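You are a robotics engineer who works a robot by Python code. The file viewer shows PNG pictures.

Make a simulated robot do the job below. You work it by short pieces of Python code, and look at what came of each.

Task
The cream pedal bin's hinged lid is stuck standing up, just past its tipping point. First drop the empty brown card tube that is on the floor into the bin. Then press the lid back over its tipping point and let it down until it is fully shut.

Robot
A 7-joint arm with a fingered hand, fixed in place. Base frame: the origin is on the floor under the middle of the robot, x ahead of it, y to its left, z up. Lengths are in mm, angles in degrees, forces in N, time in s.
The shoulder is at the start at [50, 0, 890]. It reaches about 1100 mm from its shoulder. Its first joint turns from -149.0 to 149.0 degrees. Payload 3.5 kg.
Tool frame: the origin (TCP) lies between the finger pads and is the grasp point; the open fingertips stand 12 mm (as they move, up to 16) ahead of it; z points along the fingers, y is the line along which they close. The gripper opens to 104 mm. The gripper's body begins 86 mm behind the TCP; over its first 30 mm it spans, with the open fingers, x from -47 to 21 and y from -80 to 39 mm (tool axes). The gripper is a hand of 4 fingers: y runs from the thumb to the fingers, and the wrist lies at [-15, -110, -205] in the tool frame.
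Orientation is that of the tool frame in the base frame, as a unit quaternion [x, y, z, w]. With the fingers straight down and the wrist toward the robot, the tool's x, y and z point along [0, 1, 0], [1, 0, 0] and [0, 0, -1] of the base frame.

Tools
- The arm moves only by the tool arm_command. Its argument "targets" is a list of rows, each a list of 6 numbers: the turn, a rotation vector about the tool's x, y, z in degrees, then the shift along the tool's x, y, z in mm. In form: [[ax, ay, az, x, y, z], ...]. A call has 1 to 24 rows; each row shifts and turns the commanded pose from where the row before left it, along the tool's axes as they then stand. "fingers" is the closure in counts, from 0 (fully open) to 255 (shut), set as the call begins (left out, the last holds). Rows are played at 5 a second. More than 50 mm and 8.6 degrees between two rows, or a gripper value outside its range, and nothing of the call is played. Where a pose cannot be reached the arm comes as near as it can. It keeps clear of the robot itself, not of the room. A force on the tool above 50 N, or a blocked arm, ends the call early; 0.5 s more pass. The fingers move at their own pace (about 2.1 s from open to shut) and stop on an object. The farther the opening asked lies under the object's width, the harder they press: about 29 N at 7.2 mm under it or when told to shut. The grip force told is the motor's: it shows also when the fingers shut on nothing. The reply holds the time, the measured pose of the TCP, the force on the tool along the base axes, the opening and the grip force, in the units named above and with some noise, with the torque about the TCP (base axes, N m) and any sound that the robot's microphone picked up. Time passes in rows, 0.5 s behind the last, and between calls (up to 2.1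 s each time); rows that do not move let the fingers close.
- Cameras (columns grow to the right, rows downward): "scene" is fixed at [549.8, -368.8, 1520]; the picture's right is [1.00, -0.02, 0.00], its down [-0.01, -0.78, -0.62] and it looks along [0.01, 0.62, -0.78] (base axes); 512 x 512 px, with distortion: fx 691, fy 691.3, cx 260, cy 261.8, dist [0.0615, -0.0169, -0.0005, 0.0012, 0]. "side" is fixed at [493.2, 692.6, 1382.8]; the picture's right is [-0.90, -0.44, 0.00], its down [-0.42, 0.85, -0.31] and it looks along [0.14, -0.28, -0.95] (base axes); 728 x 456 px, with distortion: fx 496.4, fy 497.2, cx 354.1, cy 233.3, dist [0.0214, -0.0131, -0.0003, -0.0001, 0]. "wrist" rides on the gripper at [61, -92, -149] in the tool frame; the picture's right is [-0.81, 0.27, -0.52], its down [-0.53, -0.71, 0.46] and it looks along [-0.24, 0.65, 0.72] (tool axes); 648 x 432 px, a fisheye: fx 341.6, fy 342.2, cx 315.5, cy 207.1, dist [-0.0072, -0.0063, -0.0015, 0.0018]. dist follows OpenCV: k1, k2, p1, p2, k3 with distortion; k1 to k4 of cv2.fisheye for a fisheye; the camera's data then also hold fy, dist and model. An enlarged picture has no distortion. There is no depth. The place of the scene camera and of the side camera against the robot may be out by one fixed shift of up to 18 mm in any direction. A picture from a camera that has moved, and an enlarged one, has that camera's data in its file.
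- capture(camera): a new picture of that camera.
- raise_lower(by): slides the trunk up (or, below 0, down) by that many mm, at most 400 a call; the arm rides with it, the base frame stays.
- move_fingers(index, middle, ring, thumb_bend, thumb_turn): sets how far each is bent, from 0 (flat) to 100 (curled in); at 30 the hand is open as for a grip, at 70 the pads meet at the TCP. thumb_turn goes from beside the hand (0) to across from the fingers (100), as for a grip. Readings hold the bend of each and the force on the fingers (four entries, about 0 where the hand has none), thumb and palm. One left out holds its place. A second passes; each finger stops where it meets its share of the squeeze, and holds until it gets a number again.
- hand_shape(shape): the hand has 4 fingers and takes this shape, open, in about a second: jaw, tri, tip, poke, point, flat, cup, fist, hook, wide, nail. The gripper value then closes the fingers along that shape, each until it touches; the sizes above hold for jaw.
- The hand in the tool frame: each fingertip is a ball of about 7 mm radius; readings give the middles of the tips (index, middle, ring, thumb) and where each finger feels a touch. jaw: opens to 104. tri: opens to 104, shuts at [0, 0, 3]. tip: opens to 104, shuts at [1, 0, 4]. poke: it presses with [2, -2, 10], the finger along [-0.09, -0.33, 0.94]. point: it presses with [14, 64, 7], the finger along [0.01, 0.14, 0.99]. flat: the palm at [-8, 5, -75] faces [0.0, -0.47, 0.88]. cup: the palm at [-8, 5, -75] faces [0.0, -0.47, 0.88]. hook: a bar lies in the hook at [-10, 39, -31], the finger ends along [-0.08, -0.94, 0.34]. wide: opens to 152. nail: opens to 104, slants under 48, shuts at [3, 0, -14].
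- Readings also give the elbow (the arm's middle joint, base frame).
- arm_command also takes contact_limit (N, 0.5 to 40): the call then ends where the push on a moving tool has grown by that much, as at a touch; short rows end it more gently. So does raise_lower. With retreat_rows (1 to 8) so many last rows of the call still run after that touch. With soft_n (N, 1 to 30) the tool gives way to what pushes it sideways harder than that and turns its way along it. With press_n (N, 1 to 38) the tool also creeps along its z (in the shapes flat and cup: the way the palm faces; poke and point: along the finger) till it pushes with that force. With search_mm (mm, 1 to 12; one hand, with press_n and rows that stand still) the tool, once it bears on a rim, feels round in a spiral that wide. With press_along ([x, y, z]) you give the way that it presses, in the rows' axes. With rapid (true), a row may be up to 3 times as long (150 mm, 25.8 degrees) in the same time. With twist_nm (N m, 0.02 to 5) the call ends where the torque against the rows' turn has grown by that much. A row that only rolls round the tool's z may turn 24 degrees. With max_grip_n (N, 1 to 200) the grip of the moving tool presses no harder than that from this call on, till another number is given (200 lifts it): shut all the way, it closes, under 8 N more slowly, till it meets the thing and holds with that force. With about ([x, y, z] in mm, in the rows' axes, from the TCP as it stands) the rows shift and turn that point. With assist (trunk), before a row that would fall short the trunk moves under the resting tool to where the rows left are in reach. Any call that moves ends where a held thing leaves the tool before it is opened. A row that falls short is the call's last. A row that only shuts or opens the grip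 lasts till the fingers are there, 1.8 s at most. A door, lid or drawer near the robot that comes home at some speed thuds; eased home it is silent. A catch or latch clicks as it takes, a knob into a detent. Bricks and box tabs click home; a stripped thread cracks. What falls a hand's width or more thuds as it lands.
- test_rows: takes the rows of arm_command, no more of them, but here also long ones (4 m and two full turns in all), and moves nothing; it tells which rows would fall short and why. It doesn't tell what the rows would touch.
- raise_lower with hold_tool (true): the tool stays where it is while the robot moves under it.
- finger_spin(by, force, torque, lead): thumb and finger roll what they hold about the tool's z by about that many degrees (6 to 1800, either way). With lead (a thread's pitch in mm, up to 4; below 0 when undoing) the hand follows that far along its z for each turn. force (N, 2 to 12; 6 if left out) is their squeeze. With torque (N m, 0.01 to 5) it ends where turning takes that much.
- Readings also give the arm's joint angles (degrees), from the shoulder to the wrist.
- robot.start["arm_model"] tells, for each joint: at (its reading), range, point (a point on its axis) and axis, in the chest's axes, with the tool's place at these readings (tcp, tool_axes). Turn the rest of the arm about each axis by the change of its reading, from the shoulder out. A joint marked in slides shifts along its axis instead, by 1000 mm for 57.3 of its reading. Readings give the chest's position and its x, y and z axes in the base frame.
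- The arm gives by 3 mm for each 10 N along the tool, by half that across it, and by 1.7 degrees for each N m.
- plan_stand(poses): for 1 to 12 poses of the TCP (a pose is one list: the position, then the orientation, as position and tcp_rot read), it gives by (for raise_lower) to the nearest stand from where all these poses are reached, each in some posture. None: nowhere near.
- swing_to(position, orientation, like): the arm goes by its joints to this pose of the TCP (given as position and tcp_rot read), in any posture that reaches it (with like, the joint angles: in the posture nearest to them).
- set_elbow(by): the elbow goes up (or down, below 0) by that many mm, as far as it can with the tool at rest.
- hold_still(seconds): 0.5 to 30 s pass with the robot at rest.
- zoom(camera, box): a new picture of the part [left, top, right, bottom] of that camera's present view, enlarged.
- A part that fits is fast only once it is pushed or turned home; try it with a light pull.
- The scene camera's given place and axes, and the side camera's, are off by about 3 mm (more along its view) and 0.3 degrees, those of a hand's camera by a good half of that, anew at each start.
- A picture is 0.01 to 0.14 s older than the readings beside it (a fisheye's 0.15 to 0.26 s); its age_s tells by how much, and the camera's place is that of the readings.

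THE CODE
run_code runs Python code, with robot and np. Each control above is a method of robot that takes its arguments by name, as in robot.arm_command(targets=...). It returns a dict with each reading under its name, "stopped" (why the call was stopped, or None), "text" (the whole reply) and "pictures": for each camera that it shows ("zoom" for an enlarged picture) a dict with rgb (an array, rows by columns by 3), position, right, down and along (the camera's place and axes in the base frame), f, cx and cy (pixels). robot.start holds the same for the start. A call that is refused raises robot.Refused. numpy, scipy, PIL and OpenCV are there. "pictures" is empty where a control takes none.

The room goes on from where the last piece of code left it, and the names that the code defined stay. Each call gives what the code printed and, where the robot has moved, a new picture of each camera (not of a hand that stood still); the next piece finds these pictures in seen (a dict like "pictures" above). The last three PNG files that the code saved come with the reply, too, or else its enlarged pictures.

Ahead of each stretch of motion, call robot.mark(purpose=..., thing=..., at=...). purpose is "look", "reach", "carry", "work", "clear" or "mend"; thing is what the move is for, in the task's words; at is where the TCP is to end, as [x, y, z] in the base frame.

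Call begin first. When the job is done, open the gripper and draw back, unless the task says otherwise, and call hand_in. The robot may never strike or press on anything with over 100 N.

Request:
begin()

```text
The code runs in /workdir/runs/start0.
clock: 0.0
position: [447.9, 392.4, 835.1]
tcp_rot: [0.707, 0.708, 0.0, 0.0]
force: [-0.4, 0.7, 0.0]
wrist_torque: [-0.01, 0.04, 0.01]
opening: 103.6
grasp_force: 0.1
shape: jaw
bend: [30.0, 30.0, 30.0, 30.0, 97.0]
finger forces: [0.0, 0.0, 0.0, 0.0, 0.1, 0.0]
fingertips: [[5.8, 57.4, 3.7], [-11.2, 59.0, 4.0], [-27.8, 59.4, 0.5], [0.3, -58.7, 1.8]]
joint angles: [-52.6, 107.5, 2.8, 2.8, -28.8, -83.8, 49.7]
elbow: [278.8, 299.7, 1009.4]
trunk travel left (down, up): [-375.0, 335.0]
chest position: [-0.1, 0.5, 890.1]
chest axes: [[1.0, 0.0, 0.0007], [0.0, 1.0, -0.001], [-0.0007, 0.001, 1.0]]
at 0 s; pictures: scene, wrist, side
```

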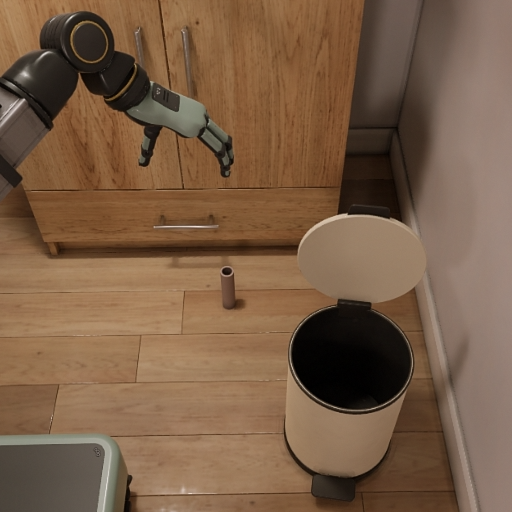

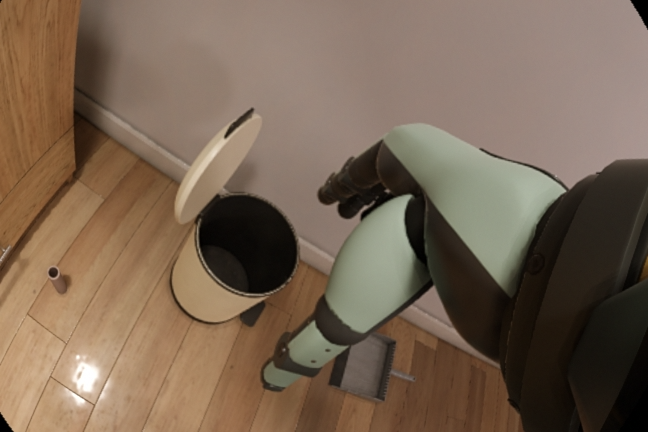

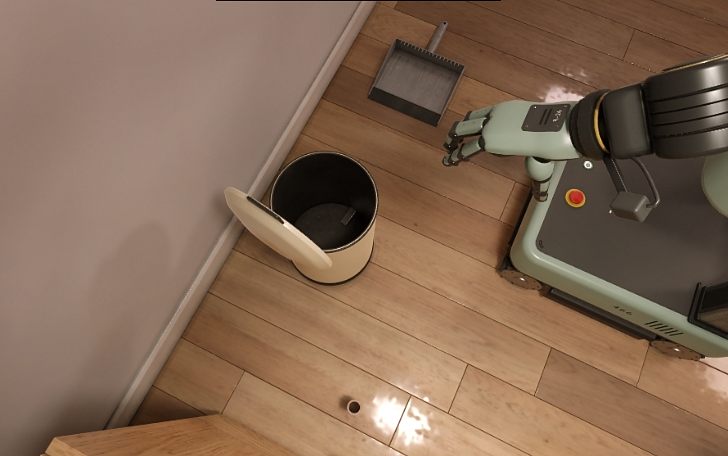

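```python
import numpy as np, cv2
from PIL import Image
np.set_printoptions(precision=3, suppress=True, linewidth=150)
S=robot.start
print(S.keys())
for k,v in S['pictures'].items():
    print(k,{a:(b if a!='rgb' else b.shape) for a,b in v.items()})
print(S['arm_model'])
z1=robot.zoom(camera='scene',box=[190,250,270,330])
z2=robot.zoom(camera='side',box=[315,370,395,450])
z3=robot.zoom(camera='scene',box=[270,190,450,370])
for z in (z1,z2,z3):
    print({a:(b if a!='rgb' else b.shape) for a,b in z['pictures']['zoom'].items()})
```

```text
dict_keys(['stopped', 'text', 'clock', 'position', 'tcp_rot', 'force', 'wrist_torque', 'opening', 'grasp_force', 'shape', 'bend', 'finger forces', 'fingertips', 'joint angles', 'elbow', 'trunk travel left (down, up)', 'chest position', 'chest axes', 'pictures', 'arm_model'])
scene {'position': array([ 549.8, -368.8, 1520. ]), 'right': array([ 1.   , -0.016,  0.   ]), 'down': array([-0.012, -0.781, -0.625]), 'along': array([ 0.01 ,  0.625, -0.781]), 'f': 691.0, 'cx': 260.0, 'cy': 261.8, 'fy': 691.3, 'dist': array([ 0.061, -0.017, -0.001,  0.001,  0.   ]), 'model': 'radial', 'age_s': 0.087, 'rgb': (512, 512, 3)}
wrist {'position': array([354.6, 453.8, 983.2]), 'right': array([ 0.275, -0.809,  0.519]), 'down': array([-0.712, -0.534, -0.456]), 'along': array([ 0.646, -0.245, -0.723]), 'f': 341.6, 'cx': 315.5, 'cy': 207.1, 'fy': 342.2, 'dist': array([-0.007, -0.006, -0.002,  0.002]), 'model': 'fisheye', 'age_s': 0.21, 'rgb': (432, 648, 3)}
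side {'position': array([ 493.2,  692.6, 1382.8]), 'right': array([-0.897, -0.442,  0.   ]), 'down': array([-0.42 ,  0.853, -0.309]), 'along': array([ 0.136, -0.277, -0.951]), 'f': 496.4, 'cx': 354.1, 'cy': 233.3, 'fy': 497.2, 'dist': array([ 0.021, -0.013, -0.   , -0.   ,  0.   ]), 'model': 'radial', 'age_s': 0.089, 'rgb': (456, 728, 3)}
{'at': [-52.63, 107.48, 2.76, 2.76, -28.76, -83.77, 49.68], 'range': [[-147.0, 147.0], [38.0, 138.0], [0.0, 14.0], [0.0, 14.0], [-164.0, 164.0], [-115.0, 115.0], [-172.0, 172.0]], 'point': [[50.5, -0.7, -129.4], [50.6, -0.9, 0.6], [240.6, 247.8, 99.3], [280.1, 299.5, 119.8], [280.1, 299.5, 119.8], [338.0, 375.2, 149.9], [377.1, 375.3, 98.0]], 'axis': [[-0.0007, 0.001, -1.0], [0.7947, -0.6069, -0.0011], [0.5791, 0.7577, 0.3008], [0.5791, 0.7577, 0.3008], [0.5791, 0.7577, 0.3008], [0.6093, -0.6474, 0.4578], [0.6013, 0.0009, -0.799]], 'slides': [False, False, True, True, False, False, False], 'tcp': [448.4, 390.4, -55.4], 'tool_axes': [[-0.0002, 1.0, 0.001], [1.0, 0.0002, -0.0007], [-0.0007, 0.001, -1.0]]}
{'position': array([ 549.8, -368.8, 1520. ]), 'right': array([ 1.   , -0.016,  0.   ]), 'down': array([-0.012, -0.781, -0.625]), 'along': array([ 0.01 ,  0.625, -0.781]), 'f': 4425.7, 'cx': 448.1, 'cy': 75.3, 'age_s': 0.087, 'rgb': (512, 512, 3)}
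{'position': array([ 493.2,  692.6, 1382.8]), 'right': array([-0.897, -0.442,  0.   ]), 'down': array([-0.42 ,  0.853, -0.309]), 'along': array([ 0.136, -0.277, -0.951]), 'f': 2833.5, 'cx': 358.8, 'cy': -778.0, 'age_s': 0.089, 'rgb': (453, 728, 3)}
{'position': array([ 549.8, -368.8, 1520. ]), 'right': array([ 1.   , -0.016,  0.   ]), 'down': array([-0.012, -0.781, -0.625]), 'along': array([ 0.01 ,  0.625, -0.781]), 'f': 1969.2, 'cx': -27.6, 'cy': 204.2, 'age_s': 0.087, 'rgb': (512, 512, 3)}
at 0 s; pictures: 002_zoom.png, 003_zoom.png, 004_zoom.png
```

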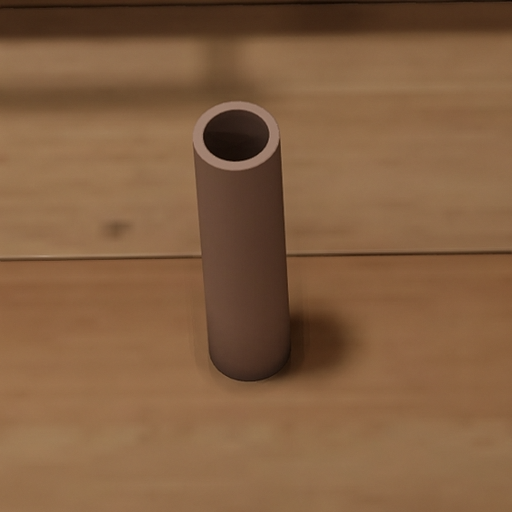

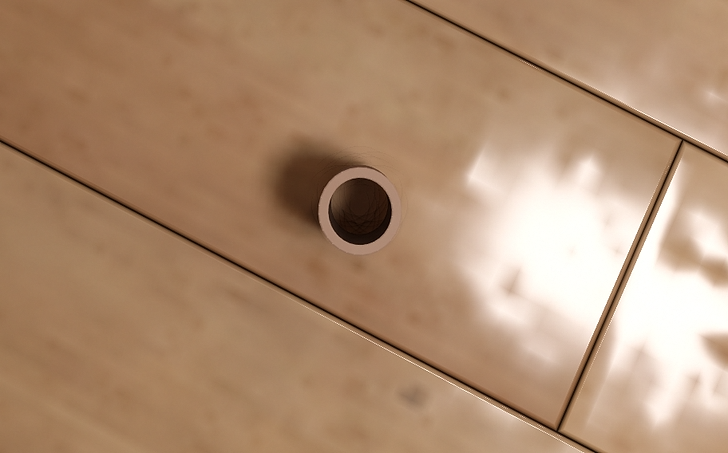

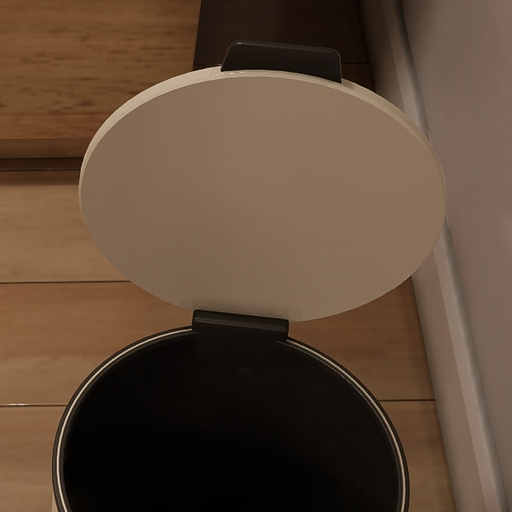

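```python
Z1=z1['pictures']['zoom'];Z2=z2['pictures']['zoom'];Z3=z3['pictures']['zoom']
z4=robot.zoom(camera='side',box=[205,135,405,300]);Z4=z4['pictures']['zoom']
z5=robot.zoom(camera='wrist',box=[140,90,340,340]);Z5=z5['pictures']['zoom']
z6=robot.zoom(camera='scene',box=[245,285,465,505]);Z6=z6['pictures']['zoom']
for z in (Z4,Z5,Z6):
    print({a:(b if a!='rgb' else b.shape) for a,b in z.items()})
def ray(P,u,v):
    if 'model' in P and P.get('model')=='fisheye':
        K=np.array([[P['f'],0,P['cx']],[0,P['fy'],P['cy']],[0,0,1.]])
        p=cv2.fisheye.undistortPoints(np.array([[[u,v]]],float),K,np.array(P['dist'],float))[0,0]
    elif 'dist' in P:
        K=np.array([[P['f'],0,P['cx']],[0,P['fy'],P['cy']],[0,0,1.]])
        p=cv2.undistortPoints(np.array([[[u,v]]],float),K,np.array(P['dist'],float))[0,0]
    else:
        p=[(u-P['cx'])/P['f'],(v-P['cy'])/P['f']]
    d=p[0]*np.array(P['right'])+p[1]*np.array(P['down'])+np.array(P['along'])
    return np.array(P['position'],float),d/np.linalg.norm(d)
def proj(P,X):
    X=np.atleast_2d(X)-np.array(P['position'])
    c=np.c_[X@np.array(P['right']),X@np.array(P['down']),X@np.array(P['along'])]
    if 'dist' in P:
        K=np.array([[P['f'],0,P['cx']],[0,P['fy'],P['cy']],[0,0,1.]])
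        if P['model']=='fisheye':
            return cv2.fisheye.projectPoints(c[None].astype(float),np.zeros(3),np.zeros(3),K,np.array(P['dist'],float))[0].reshape(-1,2)
        return cv2.projectPoints(c.astype(float),np.zeros(3),np.zeros(3),K,np.array(P['dist'],float))[0].reshape(-1,2)
    return np.c_[P['f']*c[:,0]/c[:,2]+P['cx'],P['f']*c[:,1]/c[:,2]+P['cy']]
def tri(rs):
    A=np.zeros((3,3));b=np.zeros(3)
    for o,d in rs:
        M=np.eye(3)-np.outer(d,d);A+=M;b+=M@o
    X=np.linalg.solve(A,b)
    return X,[round(float(np.linalg.norm(np.cross(X-o,d))),1) for o,d in rs]
def onz(r,z):
    o,d=r;return o+d*(z-o[2])/d[2]
print(tri([ray(Z1,236.5,135.5),ray(Z2,360,211)]))
print(onz(ray(Z1,249.5,351),0))
W0=S['pictures']['wrist']
print(tri([ray(Z1,236.5,135.5),ray(Z2,360,211),ray(W0,54,272)]))
```

```text
{'position': array([ 493.2,  692.6, 1382.8]), 'right': array([-0.897, -0.442,  0.   ]), 'down': array([-0.42 ,  0.853, -0.309]), 'along': array([ 0.136, -0.277, -0.951]), 'f': 1367.6, 'cx': 498.8, 'cy': 269.9, 'age_s': 0.089, 'rgb': (453, 728, 3)}
{'position': array([354.6, 453.8, 983.2]), 'right': array([ 0.275, -0.809,  0.519]), 'down': array([-0.712, -0.534, -0.456]), 'along': array([ 0.646, -0.245, -0.723]), 'f': 761.7, 'cx': 524.3, 'cy': 301.0, 'age_s': 0.21, 'rgb': (648, 648, 3)}
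{'position': array([ 549.8, -368.8, 1520. ]), 'right': array([ 1.   , -0.016,  0.   ]), 'down': array([-0.012, -0.781, -0.625]), 'along': array([ 0.01 ,  0.625, -0.781]), 'f': 1617.4, 'cx': 35.1, 'cy': -53.7, 'age_s': 0.087, 'rgb': (512, 512, 3)}
(array([481.299, 717.389, 125.932]), [0.9, 0.9])
[483.168 701.009   0.   ]
(array([481.482, 719.455, 126.303]), [1.9, 2.4, 3.8])
at 0 s; pictures: 005_zoom.png, 006_zoom.png, 007_zoom.png
```

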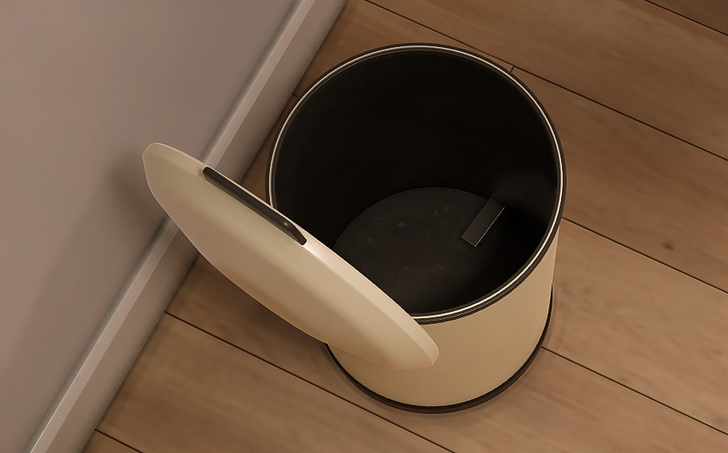

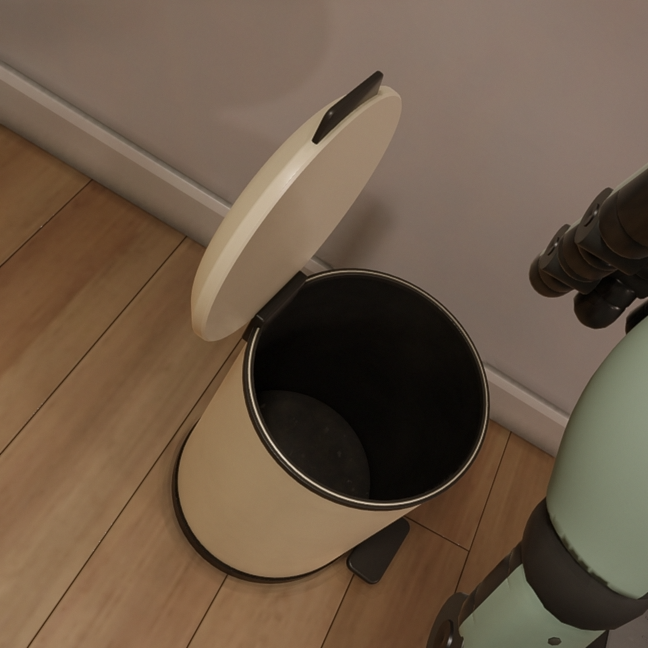

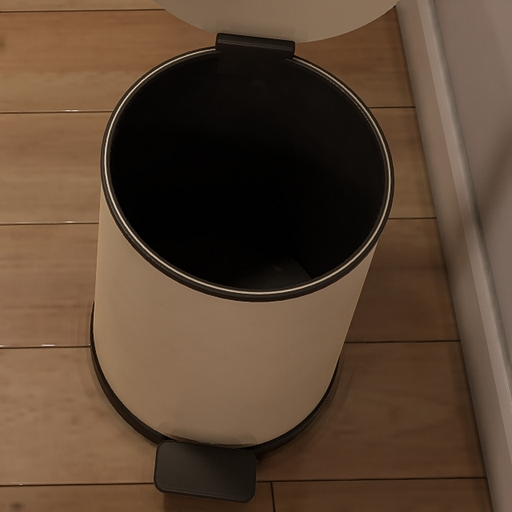

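```python
z7=robot.zoom(camera='scene',box=[125,100,245,190]);Z7=z7['pictures']['zoom']
z8=robot.zoom(camera='side',box=[430,100,570,210]);Z8=z8['pictures']['zoom']
z9=robot.zoom(camera='wrist',box=[15,240,105,320]);Z9=z9['pictures']['zoom']
from scipy.spatial.transform import Rotation as Rot
def pose(r): return np.array(r['position'],float),Rot.from_quat(r['tcp_rot']).as_matrix()
p0,R0=pose(S)
tips=np.array(S['fingertips'])@R0.T+p0
print(tips)
print(proj(Z7,tips));print(proj(Z8,tips))
print(proj(Z9,[[481.3,717.4,126]]))
```

```text
[[505.292 398.281 831.4  ]
 [506.916 381.283 831.1  ]
 [507.339 364.684 834.6  ]
 [389.2   392.617 833.3  ]]
[[411.656 265.458]
 [415.511 299.884]
 [415.427 325.93 ]
 [ 71.446 276.087]]
[[165.095 258.239]
 [181.952 210.134]
 [204.299 159.296]
 [546.255 400.911]]
[[359.719 268.366]]
at 0 s; pictures: 008_zoom.png, 009_zoom.png, 010_zoom.png
```

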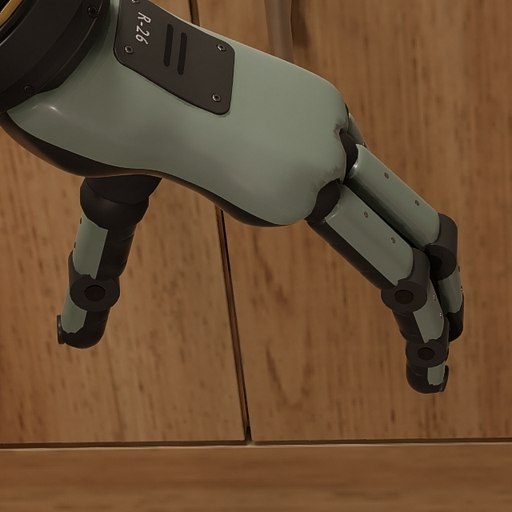

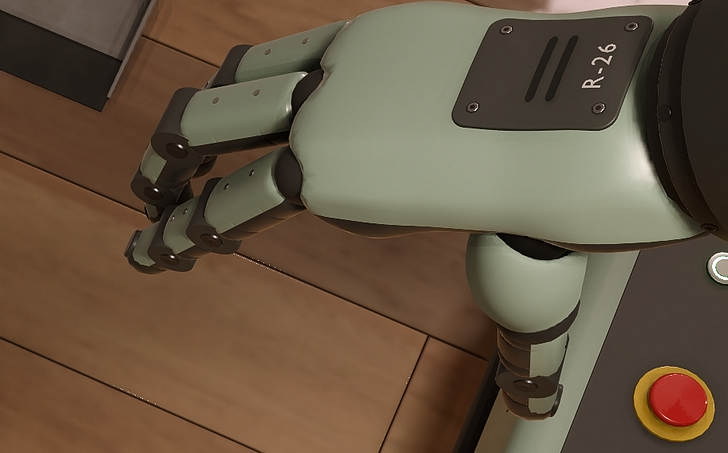

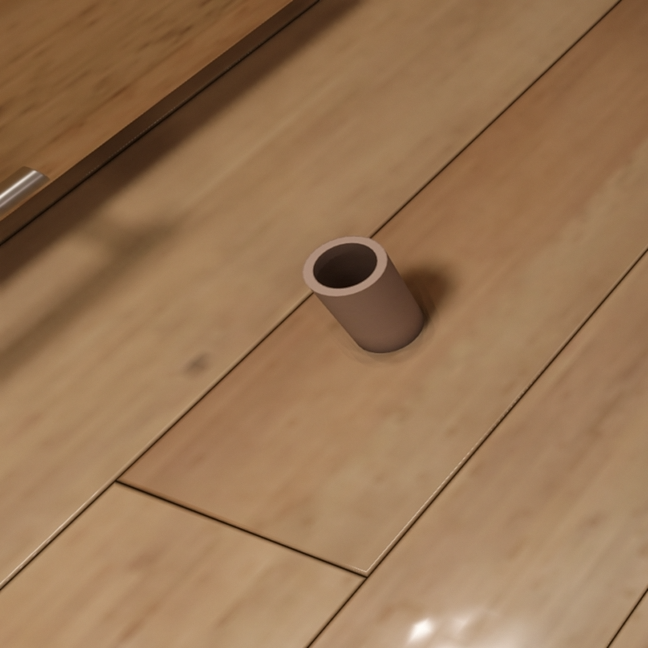

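```python
Xt,e=tri([ray(Z7,82,326),ray(Z8,530,397)]);print(Xt,e,tips[3]-Xt)
Xi,e=tri([ray(Z7,441,320),ray(Z8,149,251)]);print(Xi,e,tips[0]-Xi)
# floor marks
z10=robot.zoom(camera='scene',box=[160,260,260,360]);Z10=z10['pictures']['zoom']
print('wrist floor A',onz(ray(Z9,117,481),0),'B',onz(ray(Z9,367,576),0), 'knot',onz(ray(Z9,197,363),0))
print('side', onz(ray(Z2,558,429),0), onz(ray(Z2,682,141),0), onz(ray(Z2,412,395),0))
print('knot',tri([ray(Z1,116,229),ray(Z2,412,395)]))
```

```text
[391.125 384.925 817.338] [0.2, 0.2] [-1.925  7.692 15.962]
[512.92  389.177 814.242] [1.9, 1.9] [-7.629  9.104 17.158]
wrist floor A [353.577 764.566   0.   ] B [354.109 625.859   0.   ] knot [419.035 782.119   0.   ]
side [358.063 763.646   0.   ] [358.583 626.255   0.   ] [423.304 779.943   0.   ]
knot (array([422.88 , 781.296, -21.   ]), [0.6, 0.6])
at 0 s; pictures: 011_zoom.png
```

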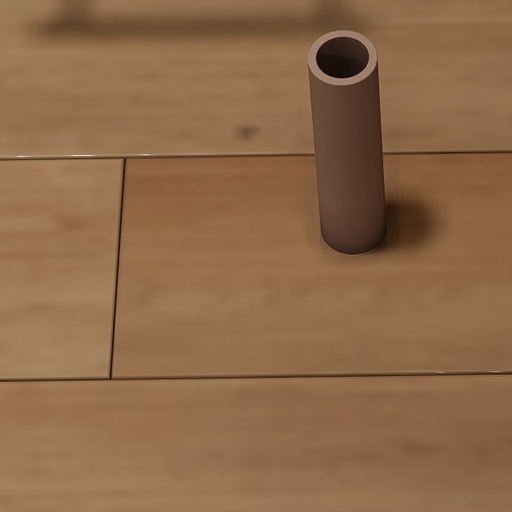

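```python
from scipy.optimize import least_squares
for a,b,c in [((124.5,158.5),(558,429),(117,481)),((110.5,379),(682,141),(367,576))]:
    X,e=tri([ray(Z10,*a),ray(Z2,*b)]);print(X,e,onz(ray(Z9,*c),0)-X)
SH=np.array([-4,3,18.])
def fix(P):
    Q=dict(P);Q['position']=np.array(P['position'])+SH;return Q
s1,s2,s3,s4,s6,s10=[fix(z) for z in (Z1,Z2,Z3,Z4,Z6,Z10)]
print('tube top',tri([ray(s1,236.5,135.5),ray(s2,360,211),ray(Z9,345.5,266)]))
# bright ring of the rim
def ring_pts(P,c,ax,ay,n=60,thr=70):
    g=P['rgb'].astype(float).mean(2);out=[]
    return out
pts={'s6':[(106,165),(389,190),(252,293),(160,67),(340,86),(140,246),(350,263),(120,105),(372,124)],
     's4':[(272,180),(420,47),(561,180),(430,318),(330,75),(520,85),(520,277)],
     'w':[(247,375),(360,271),(488,400),(385,504),(290,470),(450,308),(465,465)]}
Ps={'s6':s6,'s4':s4,'w':Z5}
def res(x):
    r=[]
    for k in pts:
        for u,v in pts[k]:
            X=onz(ray(Ps[k],u,v),x[2]);r.append(np.hypot(X[0]-x[0],X[1]-x[1])-x[3])
    return r
f=least_squares(res,[740,330,350,110]);print(f.x,np.round(f.fun,1))
print('tabL',tri([ray(s3,234,42),ray(s4,304,241),ray(Z5,314,141)]))
print('tabL2',tri([ray(s3,234,42),ray(Z5,329,112)]))
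print('tabR',tri([ray(s3,337,50),ray(s4,206,170),ray(Z5,379,72)]))
print('hingeL',tri([ray(s3,195,316),ray(Z5,258,320)]))
print('hingeR',tri([ray(s3,288,325),ray(Z5,303,274)]))
sc=fix(S['pictures']['scene']);sd=fix(S['pictures']['side'])
print('cupboard foot',onz(ray(sc,53,256),0))
print('handle',tri([ray(sc,218,226),ray(Z9,45,178)]))
z11=robot.zoom(camera='side',box=[215,175,345,280]);Z11=z11['pictures']['zoom']
z12=robot.zoom(camera='wrist',box=[160,95,290,235]);Z12=z12['pictures']['zoom']
z13=robot.zoom(camera='scene',box=[320,190,410,320]);Z13=z13['pictures']['zoom']
```

```text
[357.164 764.771 -21.127] [1.2, 1.2] [-3.587 -0.204 21.127]
[357.35  625.202 -22.83 ] [1.0, 1.0] [-3.241  0.657 22.83 ]
tube top (array([477.195, 719.648, 143.741]), [1.2, 1.1, 1.4])
[736.514 347.817 345.699 120.915] [-1.7  0.3 -0.7  0.3 -0.9  0.6  0.3  0.2 -1.2 -1.2  0.7 -1.1 -0.6  0.5  0.8 -0.4  1.6 -2.  -0.3 -0.6  3.6  4.2 -2.5]
tabL (array([720.43 , 502.204, 604.958]), [11.2, 2.3, 9.6])
tabL2 (array([726.589, 501.189, 616.784]), [0.8, 0.8])
tabR (array([790.857, 491.087, 617.178]), [2.1, 2.1, 3.0])
hingeL (array([721.292, 471.535, 355.23 ]), [1.7, 1.7])
hingeR (array([788.501, 461.302, 356.67 ]), [1.7, 1.7])
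cupboard foot [-26.276 895.4     0.   ]
handle (array([453.365, 830.344, 192.724]), [2.1, 2.1])
at 0 s; pictures: 012_zoom.png, 013_zoom.png, 014_zoom.png
```

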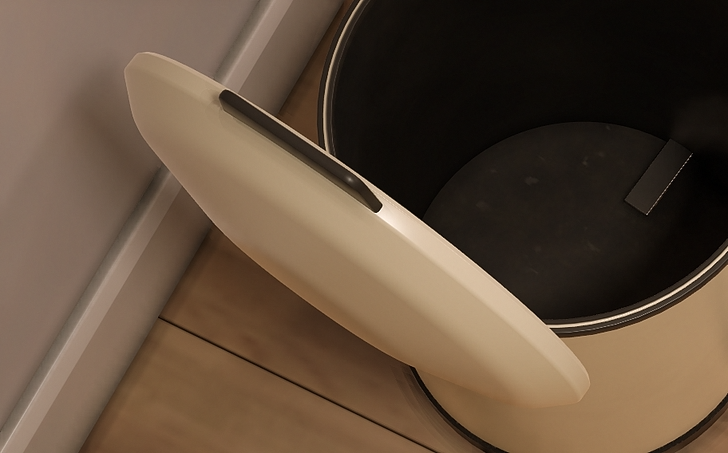

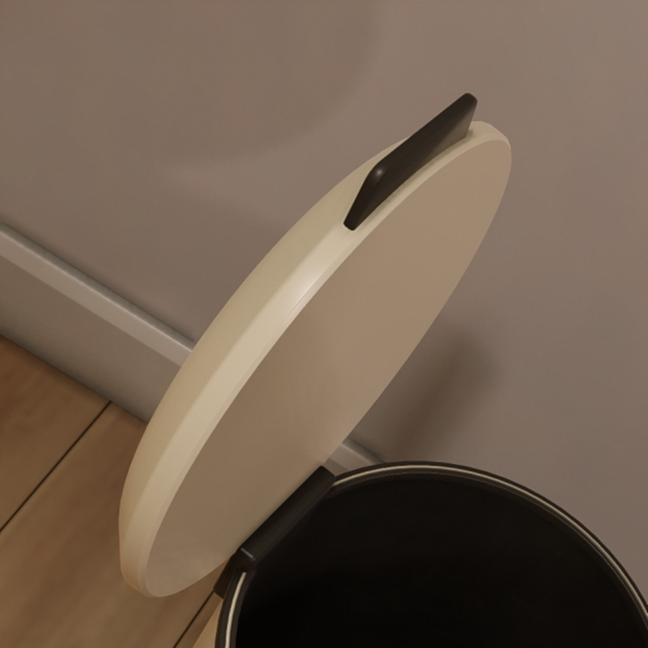

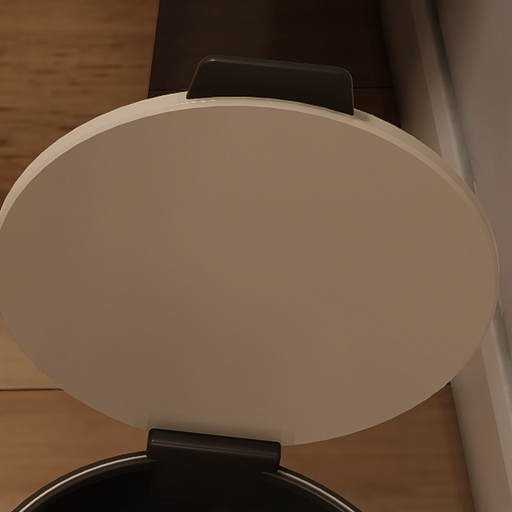

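```python
def Rdown(az,tilt=0):
    a=np.radians(az);y=np.array([np.cos(a),np.sin(a),0]);z=np.array([0,0,-1.]);x=np.cross(y,z)
    R=np.c_[x,y,z]
    # tilt>0 turns the fingers from down toward +y of the tool
    return R@Rot.from_rotvec([-np.radians(tilt),0,0]).as_matrix()
def Q(R): return Rot.from_matrix(R).as_quat().tolist()
def rows_from(p,R,poses):
    rows=[]
    for p2,R2 in poses:
        rows.append(np.r_[np.degrees(Rot.from_matrix(R.T@R2).as_rotvec()),R.T@(np.array(p2)-p)].tolist())
        p,R=np.array(p2,float),R2
    return rows
print(Rdown(0),Rdown(81,70))
tube=np.array([477.2,719.7,144]);binc=np.array([736.5,348,346.])
poses=[[477,720,115]+Q(Rdown(40)),[477,720,420]+Q(Rdown(40)),[736,348,520]+Q(Rdown(55)),[736,348,320]+Q(Rdown(55)),[759,496,660]+Q(Rdown(81)),[759,496,608]+Q(Rdown(81)),[728,290,540]+Q(Rdown(81,35)),[716,212,350]+Q(Rdown(81,75)),[706,150,380]+Q(Rdown(81,75))]
print(robot.plan_stand(poses=poses)['text'])
AM=S['arm_model']
def wc(p,R): return np.array(p)+R@np.array([-15,-110,-205.])
for zs in (790,740,690,640):
    print(zs)
    for ps in poses:
        R=Rot.from_quat(ps[3:]).as_matrix();w=wc(ps[:3],R);d=w-np.array([50,0,zs]);L=np.linalg.norm(d)
        h=R@np.array([0.0009,0.6013,0.799])
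        print('  ',ps[:3],round(L),round(np.degrees(np.arcsin(d[2]/L))),round(np.degrees(np.arccos(d@h/L))))
print('wall',onz(ray(sc,432,380),0),onz(ray(sc,405,220),0))
print('dustpan',onz(ray(sd,370,98),0),onz(ray(sd,437,125),0),onz(ray(sd,444,23),0))
print('base corner',tri([ray(sc,98,451),ray(sd,540,243)]))
```

```text
[[ 0.  1.  0.]
 [ 1.  0.  0.]
 [ 0.  0. -1.]] [[-0.988  0.054  0.147]
 [ 0.156  0.338  0.928]
 [ 0.     0.94  -0.342]]
by: None
790
   [477, 720, 115] 867 -33 25
   [477, 720, 420] 747 -13 44
   [736, 348, 520] 685 -5 55
   [736, 348, 320] 732 -21 41
   [759, 496, 660] 808 5 73
   [759, 496, 608] 805 2 70
   [728, 290, 540] 681 -12 71
   [716, 212, 350] 812 -37 97
   [706, 150, 380] 790 -36 101
740
   [477, 720, 115] 841 -30 28
   [477, 720, 420] 738 -9 47
   [736, 348, 520] 683 -1 59
   [736, 348, 320] 715 -17 44
   [759, 496, 660] 814 9 76
   [759, 496, 608] 808 5 73
   [728, 290, 540] 672 -8 72
   [716, 212, 350] 783 -34 96
   [706, 150, 380] 762 -33 100
690
   [477, 720, 115] 817 -27 30
   [477, 720, 420] 732 -5 51
   [736, 348, 520] 683 3 63
   [736, 348, 320] 702 -14 48
   [759, 496, 660] 823 12 79
   [759, 496, 608] 814 9 76
   [728, 290, 540] 667 -4 74
   [716, 212, 350] 756 -31 95
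   [706, 150, 380] 736 -30 99
640
   [477, 720, 115] 796 -24 33
   [477, 720, 420] 729 -1 55
   [736, 348, 520] 688 7 67
   [736, 348, 320] 692 -10 51
   [759, 496, 660] 836 16 82
   [759, 496, 608] 823 12 79
   [728, 290, 540] 665 0 75
   [716, 212, 350] 731 -28 94
   [706, 150, 380] 712 -26 98
wall [987.916 480.768  -0.   ] [1000.084 1017.996    0.   ]
dustpan [ 847.372 -148.598    0.   ] [ 612.961 -153.675    0.   ] [ 747.615 -525.49     0.   ]
base corner (array([243.091, 191.251, 265.523]), [0.6, 0.6])
at 0 s; pictures: scene, wrist, side
```

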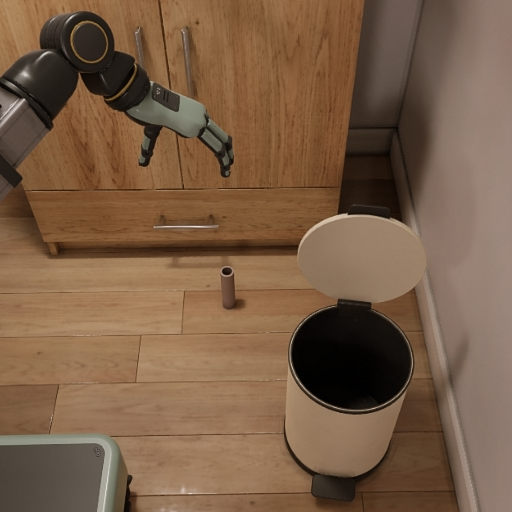

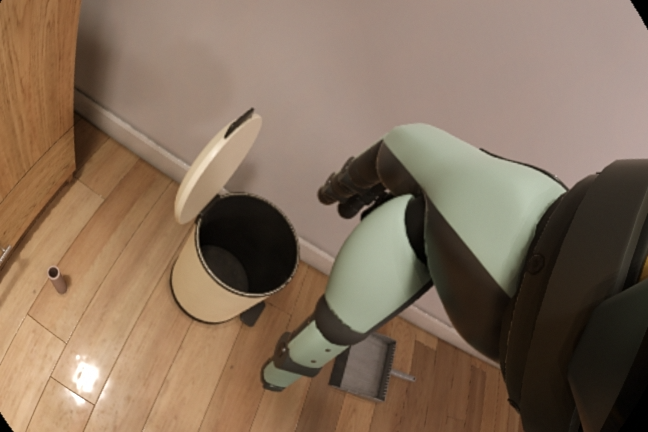

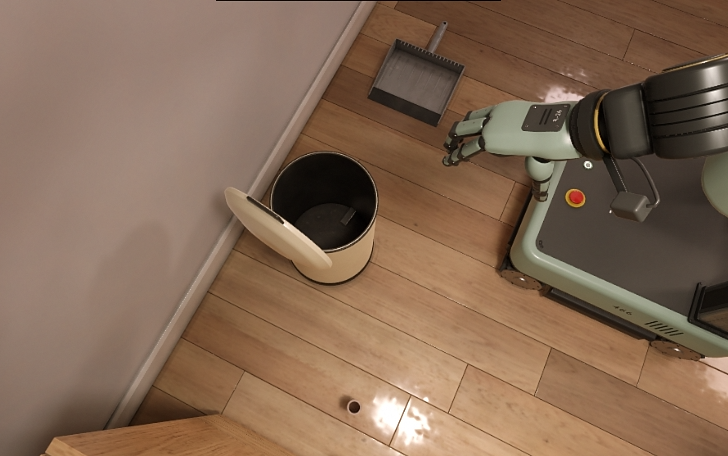

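```python
for ps in poses:
    print(ps[:3],robot.plan_stand(poses=[ps])['text'])
for ps in poses:
    r=robot.test_rows(targets=rows_from(p0,R0,[(ps[:3],Rot.from_quat(ps[3:]).as_matrix())]))
    print(ps[:3],r['text'])
```

```text
[477, 720, 115] by: -300.0
[477, 720, 420] by: -200.0
[736, 348, 520] by: -100.0
[736, 348, 320] by: -300.0
[759, 496, 660] by: 0.0
[759, 496, 608] by: 0.0
[728, 290, 540] by: -100.0
[716, 212, 350] by: -300.0
[706, 150, 380] by: -300.0
[477, 720, 115] would fall short: row 1 (row 1: joint 3, 4 at its end (1 is at the shoulder); short by 63.0 mm and 3.0 degrees; the last pose is in reach with the trunk moved by -100.0 mm; with assist the robot looks for a place from which the rows are in reach)
fingertips at the last pose, as now bent (base frame): [[518.0, 761.0, 111.0], [530.0, 748.0, 110.0], [541.0, 735.0, 114.0], [432.0, 681.0, 112.0]]
[477, 720, 420] every row is in reach
fingertips at the last pose, as now bent (base frame): [[518.0, 761.0, 416.0], [530.0, 748.0, 415.0], [541.0, 735.0, 419.0], [432.0, 681.0, 417.0]]
[736, 348, 520] every row is in reach
fingertips at the last pose, as now bent (base frame): [[764.0, 397.0, 516.0], [779.0, 388.0, 515.0], [793.0, 379.0, 519.0], [702.0, 298.0, 517.0]]
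[736, 348, 320] every row is in reach
fingertips at the last pose, as now bent (base frame): [[764.0, 397.0, 316.0], [779.0, 388.0, 315.0], [793.0, 379.0, 319.0], [702.0, 298.0, 317.0]]
[759, 496, 660] every row is in reach
fingertips at the last pose, as now bent (base frame): [[762.0, 553.0, 656.0], [779.0, 551.0, 655.0], [796.0, 548.0, 659.0], [750.0, 436.0, 657.0]]
[759, 496, 608] every row is in reach
fingertips at the last pose, as now bent (base frame): [[762.0, 553.0, 604.0], [779.0, 551.0, 603.0], [796.0, 548.0, 607.0], [750.0, 436.0, 605.0]]
[728, 290, 540] every row is in reach
fingertips at the last pose, as now bent (base frame): [[730.0, 338.0, 570.0], [747.0, 337.0, 569.0], [763.0, 332.0, 573.0], [720.0, 242.0, 503.0]]
[716, 212, 350] every row is in reach
fingertips at the last pose, as now bent (base frame): [[713.0, 229.0, 404.0], [730.0, 228.0, 405.0], [746.0, 221.0, 406.0], [714.0, 197.0, 291.0]]
[706, 150, 380] would fall short: row 1 (row 1: joint 3, 4 at its end (1 is at the shoulder); short by 460.0 mm and 84.0 degrees; another posture of the arm reaches the last pose; with assist the robot looks for a place from which the rows are in reach)
fingertips at the last pose, as now bent (base frame): [[703.0, 167.0, 434.0], [720.0, 166.0, 435.0], [736.0, 159.0, 436.0], [704.0, 135.0, 321.0]]
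at 0 s; pictures: scene, wrist, side
```

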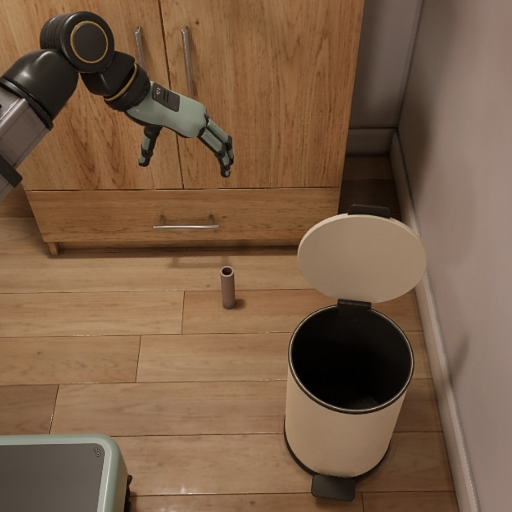

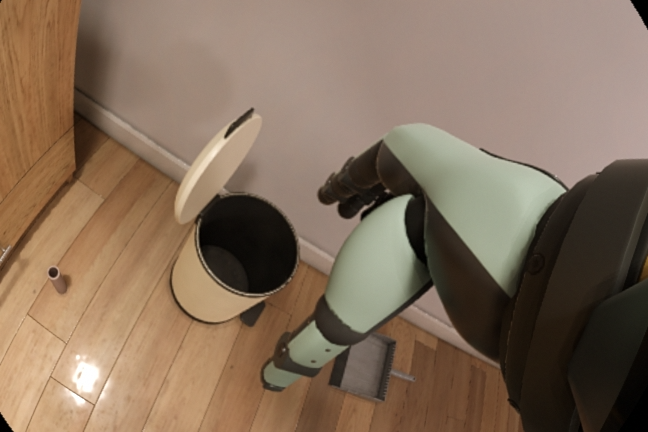

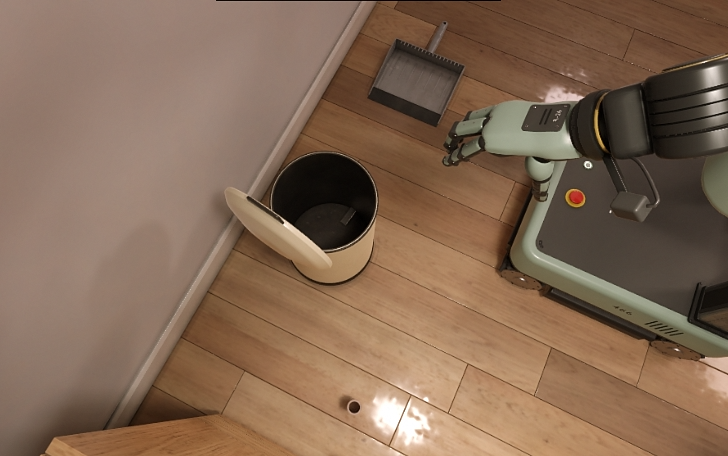

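```python
at=np.array(AM['at']);AP=np.array(AM['point']);AX=np.array(AM['axis']);SL=AM['slides'];RG=np.array(AM['range'])
TA=np.array(AM['tool_axes']).T
def fk(q,zs):
    R=np.eye(3);t=np.zeros(3)
    for i in range(7):
        d=np.radians(q[i]-at[i]);a=AX[i]/np.linalg.norm(AX[i])
        if SL[i]: Ri=np.eye(3);ti=a*d*1000
        else: Ri=Rot.from_rotvec(a*d).as_matrix();ti=AP[i]-Ri@AP[i]
        t=R@ti+t;R=R@Ri
    return R@np.array(AM['tcp'])+t+[0,0,zs],R@TA
def ik(p,R,zs,q0):
    def ex(x): return np.array([x[0],x[1],x[2],x[2],x[3],x[4],x[5]])
    def f(x):
        pp,RR=fk(ex(x),zs);return np.r_[pp-p,200*Rot.from_matrix(RR.T@R).as_rotvec()]
    s=least_squares(f,np.array(q0)[[0,1,2,4,5,6]]);return ex(s.x)
for zs in (760,720,680):
    print(zs);q=at.copy()
    for ps in poses:
        q=ik(np.array(ps[:3],float),Rot.from_quat(ps[3:]).as_matrix(),zs,q);print('  ',ps[:3],np.round(q,1))
hp=lambda u,v:(lambda o,d:o+d*(828-o[1])/d[1])(*ray(sc,u,v))
print('door handles',hp(185,30),hp(191,95),hp(139,30),'drawer',hp(153,227),hp(218,226))
```

```text
760
   [477, 720, 115] [-61.1  58.8  12.9  12.9 -29.  -26.7  43.5]
   [477, 720, 420] [-61.2  79.4   9.8   9.8 -17.7 -45.8  29.7]
   [736, 348, 520] [-21.5  87.    8.1   8.1  23.2 -57.1 -41. ]
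   [736, 348, 320] [-21.5  71.    9.2   9.2  29.3 -42.7 -50.3]
   [759, 496, 660] [-28.6  97.4  11.8  11.8  29.5 -74.9 -54.4]
   [759, 496, 608] [-28.6  93.8  11.6  11.6  30.1 -71.7 -56.4]
   [728, 290, 540] [ -7.1  80.1   7.9   7.9  74.1 -71.7 -94.7]
   [716, 212, 350] [   1.2   54.3   11.3   11.3  112.3  -96.7 -125.9]
   [706, 150, 380] [   6.8   55.9   10.7   10.7  109.5 -100.4 -122.8]
720
   [477, 720, 115] [-61.1  61.2  12.4  12.4 -26.9 -28.8  41.1]
   [477, 720, 420] [-61.2  82.5   9.6   9.6 -16.9 -48.7  28.5]
   [736, 348, 520] [-21.5  90.4   8.1   8.1  22.4 -60.2 -39.5]
   [736, 348, 320] [-21.5  74.    8.9   8.9  27.8 -45.4 -48.2]
   [759, 496, 660] [-28.6 100.2  11.9  11.9  29.2 -77.3 -53. ]
   [759, 496, 608] [-28.6  96.6  11.7  11.7  29.6 -74.1 -54.9]
   [728, 290, 540] [ -7.2  83.5   7.7   7.7  73.1 -72.7 -91.3]
   [716, 212, 350] [   1.2   56.7   10.7   10.7  112.5  -95.8 -123.7]
   [706, 150, 380] [   6.8   58.4   10.1   10.1  110.   -99.6 -120.4]
680
   [477, 720, 115] [-61.1  63.6  11.8  11.8 -25.  -31.   38.9]
   [477, 720, 420] [-61.2  85.6   9.5   9.5 -16.2 -51.7  27.3]
   [736, 348, 520] [-21.5  93.8   8.1   8.1  21.8 -63.4 -38. ]
   [736, 348, 320] [-21.5  77.2   8.6   8.6  26.4 -48.2 -46.2]
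   [759, 496, 660] [-28.6 102.9  12.2  12.2  28.9 -79.7 -51.7]
   [759, 496, 608] [-28.6  99.4  11.9  11.9  29.3 -76.6 -53.5]
   [728, 290, 540] [ -7.2  86.9   7.6   7.6  72.1 -73.7 -87.9]
   [716, 212, 350] [   1.2   59.3   10.    10.   112.7  -94.8 -121.3]
   [706, 150, 380] [   6.8   61.1    9.5    9.5  110.4  -98.6 -117.9]
door handles [419.019 828.    766.535] [418.356 828.    613.131] [330.377 828.    766.969] drawer [287.226 828.    195.802] [455.42  828.    196.906]
at 0 s; pictures: none, as the robot has not moved
```

```python
from scipy.spatial.transform import Slerp
from scipy.interpolate import CubicSpline
def show(r):
    for k in ('stopped','clock','position','force','wrist_torque','opening','grasp_force','finger forces','fingertips','joint angles','chest position'):
        print(k,r.get(k))
    extra=set(r)-set(S)
    for k in extra: print(k,r[k])
def bez(ctrl,R1,R2,n,ease=0.6):
    ctrl=np.array(ctrl,float);ts=np.linspace(0,1,400)
    def B(t):
        c=ctrl.copy()
        while len(c)>1:c=c[:-1]*(1-t)+c[1:]*t
        return c[0]
    P=np.array([B(t) for t in ts]);s=np.r_[0,np.cumsum(np.linalg.norm(np.diff(P,axis=0),axis=1))];s/=s[-1]
    u=np.arange(1,n+1)/n;u=u-ease*np.sin(2*np.pi*u)/(2*np.pi)
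    sl=Slerp([0,1],Rot.from_matrix([R1,R2]))
    return [(np.array([np.interp(x,s,P[:,k]) for k in range(3)]),sl(min(max(x,0),1)).as_matrix()) for x in u]
def chk(rows):
    a=np.array(rows);print(len(a),'rows max',np.linalg.norm(a[:,3:],axis=1).max().round(1),np.linalg.norm(a[:,:3],axis=1).max().round(1))
Rg=Rdown(40)
pre=np.array([tube[0],tube[1],205])+2*Rg[:,0]
robot.mark(purpose='reach',thing='brown card tube',at=pre.tolist())
r=robot.raise_lower(by=-170);show(r)
p,R=pose(r)
path=bez([p,p+[10,150,-130],pre+[0,0,150],pre],R,Rg,18,0.4)
rows=rows_from(p,R,path);chk(rows)
t=robot.test_rows(targets=rows);print(t['text'])
if 'every row is in reach' in t['text']:
    r=robot.arm_command(targets=rows,fingers=60);print(r['text']);cmd=path[-1]
```

```text
stopped None
clock 2.5
position [448.1, 393.1, 663.2]
force [0.0, -1.4, 0.0]
wrist_torque [0.01, 0.0, -0.04]
opening 103.6
grasp_force 0.1
finger forces [0.1, 0.0, 0.0, 0.0, 0.0, 0.0]
fingertips [[5.8, 57.4, 3.7], [-11.2, 59.0, 4.0], [-27.8, 59.4, 0.5], [0.3, -58.7, 1.8]]
joint angles [-52.6, 107.6, 2.8, 2.8, -28.8, -83.8, 49.6]
chest position [-0.0, 0.6, 719.4]
18 rows max 44.7 3.1
every row is in reach
fingertips at the last pose, as now bent (base frame): [[515.0, 761.0, 203.0], [527.0, 748.0, 202.0], [538.0, 735.0, 205.0], [429.0, 681.0, 204.0]]
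clock: 7.1
position: [474.6, 719.7, 205.0]
tcp_rot: [0.424, 0.906, -0.002, -0.001]
force: [-0.1, 0.6, -0.1]
wrist_torque: [0.03, -0.01, -0.02]
opening: 77.6
grasp_force: 0.1
shape: jaw
bend: [40.0, 39.0, 39.0, 40.0, 99.0]
finger forces: [0.1, 0.0, 0.0, 0.0, 0.0, 0.0]
fingertips: [[6.1, 46.3, 4.2], [-11.1, 47.3, 3.9], [-27.2, 47.9, 0.2], [0.6, -46.7, 3.1]]
joint angles: [-61.2, 67.0, 11.2, 11.2, -22.6, -34.3, 36.5]
elbow: [356.5, 555.4, 448.9]
joints allow a turn about the tool's z of: [60.0, -80.0]
trunk travel left (down, up): [-205.0, 505.0]
chest position: [0.1, 0.9, 719.6]
chest axes: [[1.0, 0.0, 0.0006], [0.0, 1.0, -0.0014], [-0.0006, 0.0014, 1.0]]
at 7 s; pictures: scene, wrist, side
```

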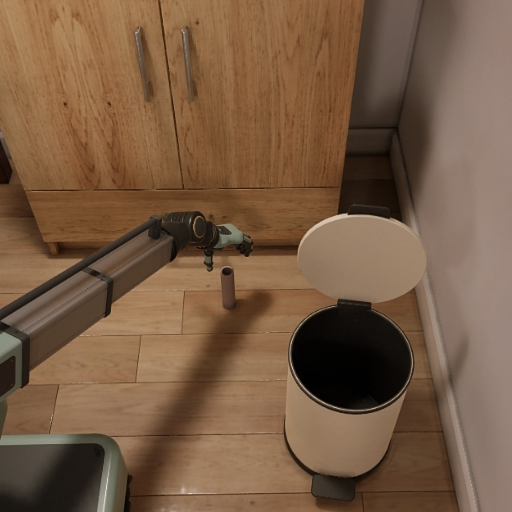

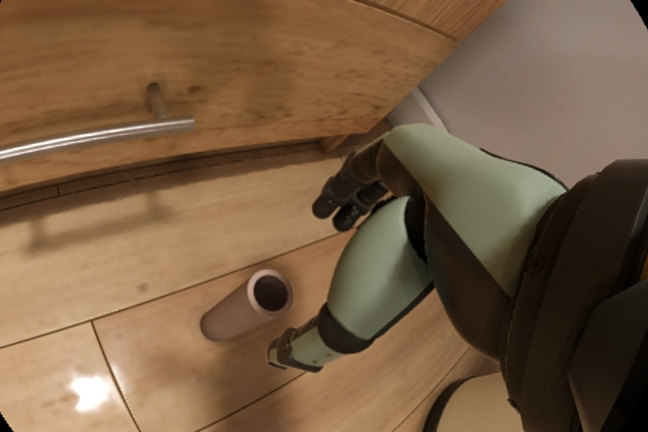

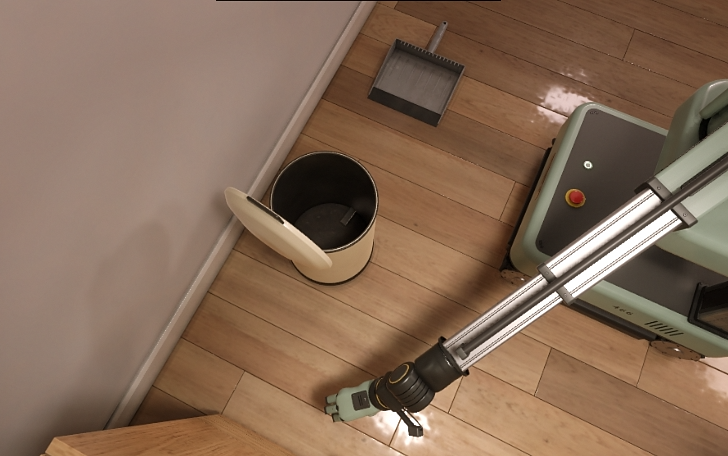

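```python
za=robot.zoom(camera='wrist',box=[190,245,310,365]);Za=za['pictures']['zoom']
zb=robot.zoom(camera='scene',box=[180,215,280,315]);Zb=zb['pictures']['zoom']
print(proj(Za,[tube,[tube[0],tube[1],0]]))
p,R=pose(r);print(proj(fix(Zb),np.array(r['fingertips'])@R.T+p))
print(onz(ray(seen['wrist'],270,293),144))
```

```text
[[448.578 251.705]
 [168.055 423.355]]
[[293.512 162.633]
 [317.418 181.614]
 [339.384 195.426]
 [151.587 264.078]]
[478.782 722.558 144.   ]
at 7 s; pictures: 040_zoom.png, 041_zoom.png
```

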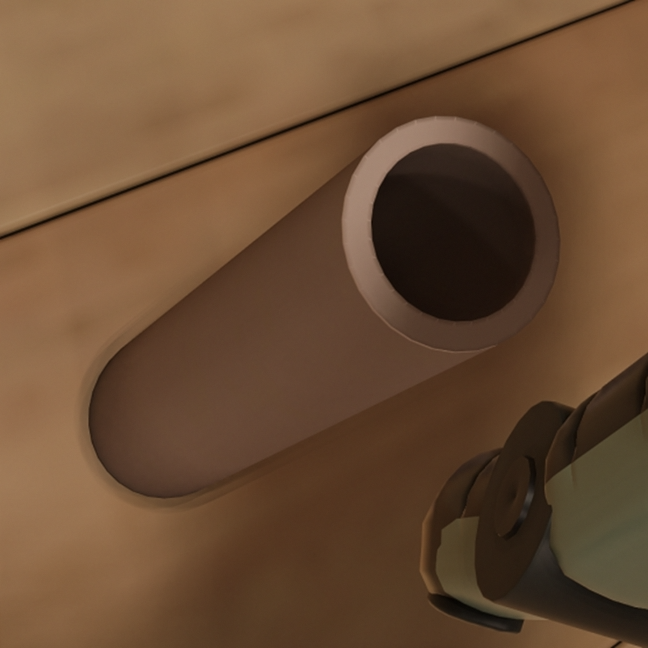

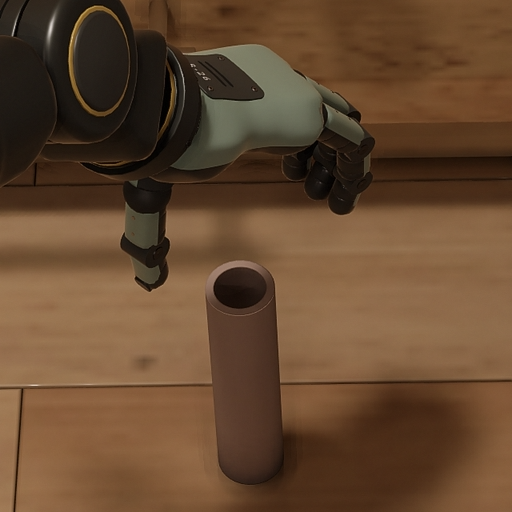

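```python
print(onz(ray(Za,451,234),145),onz(ray(Za,163,420),0))
tube=np.array([478.3,721.8,145])
g=np.array([tube[0],tube[1],120])+2*Rg[:,0]
robot.mark(purpose='reach',thing='brown card tube',at=g.tolist())
p,R=pose(r)
path=bez([p,g+[0,0,45],g],R,Rg,5,0.6)
rows=rows_from(p,R,path);chk(rows)
r=robot.arm_command(targets=rows,fingers=90);show(r)
if not r['stopped']:
    r=robot.arm_command(targets=[[0]*6],fingers=255,max_grip_n=8);show(r)
zc=robot.zoom(camera='wrist',box=[230,170,400,340])
```

```text
[478.17  721.812 145.   ] [476.446 720.789   0.   ]
5 rows max 26.6 0.1
stopped None
clock 8.7
position [476.9, 722.4, 120.3]
force [0.6, 0.2, 0.2]
wrist_torque [-0.01, -0.03, -0.01]
opening 66.3
grasp_force 0.0
finger forces [0.1, 0.1, 0.0, 0.0, 0.1, 0.1]
fingertips [[6.3, 40.5, 3.1], [-11.4, 41.0, 3.9], [-26.7, 41.4, 0.0], [0.2, -41.6, 3.4]]
joint angles [-61.1, 61.6, 12.3, 12.3, -26.4, -28.9, 40.5]
chest position [0.1, 0.9, 719.6]
joints allow a turn about the tool's z of [40.0, -10.0]
stopped None
clock 11.0
position [476.8, 722.5, 120.2]
force [-0.5, 0.5, -1.1]
wrist_torque [0.01, 0.01, -0.02]
opening 27.7
grasp_force 5.5
finger forces [2.9, 1.7, 0.0, 0.0, 4.7, 0.0]
fingertips [[6.5, 21.1, 4.2], [-11.2, 18.6, 4.6], [-26.7, 15.0, -0.4], [-0.2, -22.9, 2.6]]
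joint angles [-61.2, 61.6, 12.3, 12.3, -26.5, -29.0, 40.6]
chest position [0.1, 0.9, 719.6]
joints allow a turn about the tool's z of [40.0, -10.0]
touch [[5.5, 16.6, 3.8], [-9.5, 15.0, 4.1], None, [1.2, -17.2, 3.1]]
mean force [-0.06, -0.05, 0.18]
at 11 s; pictures: scene, wrist, side, 044_zoom.png
```

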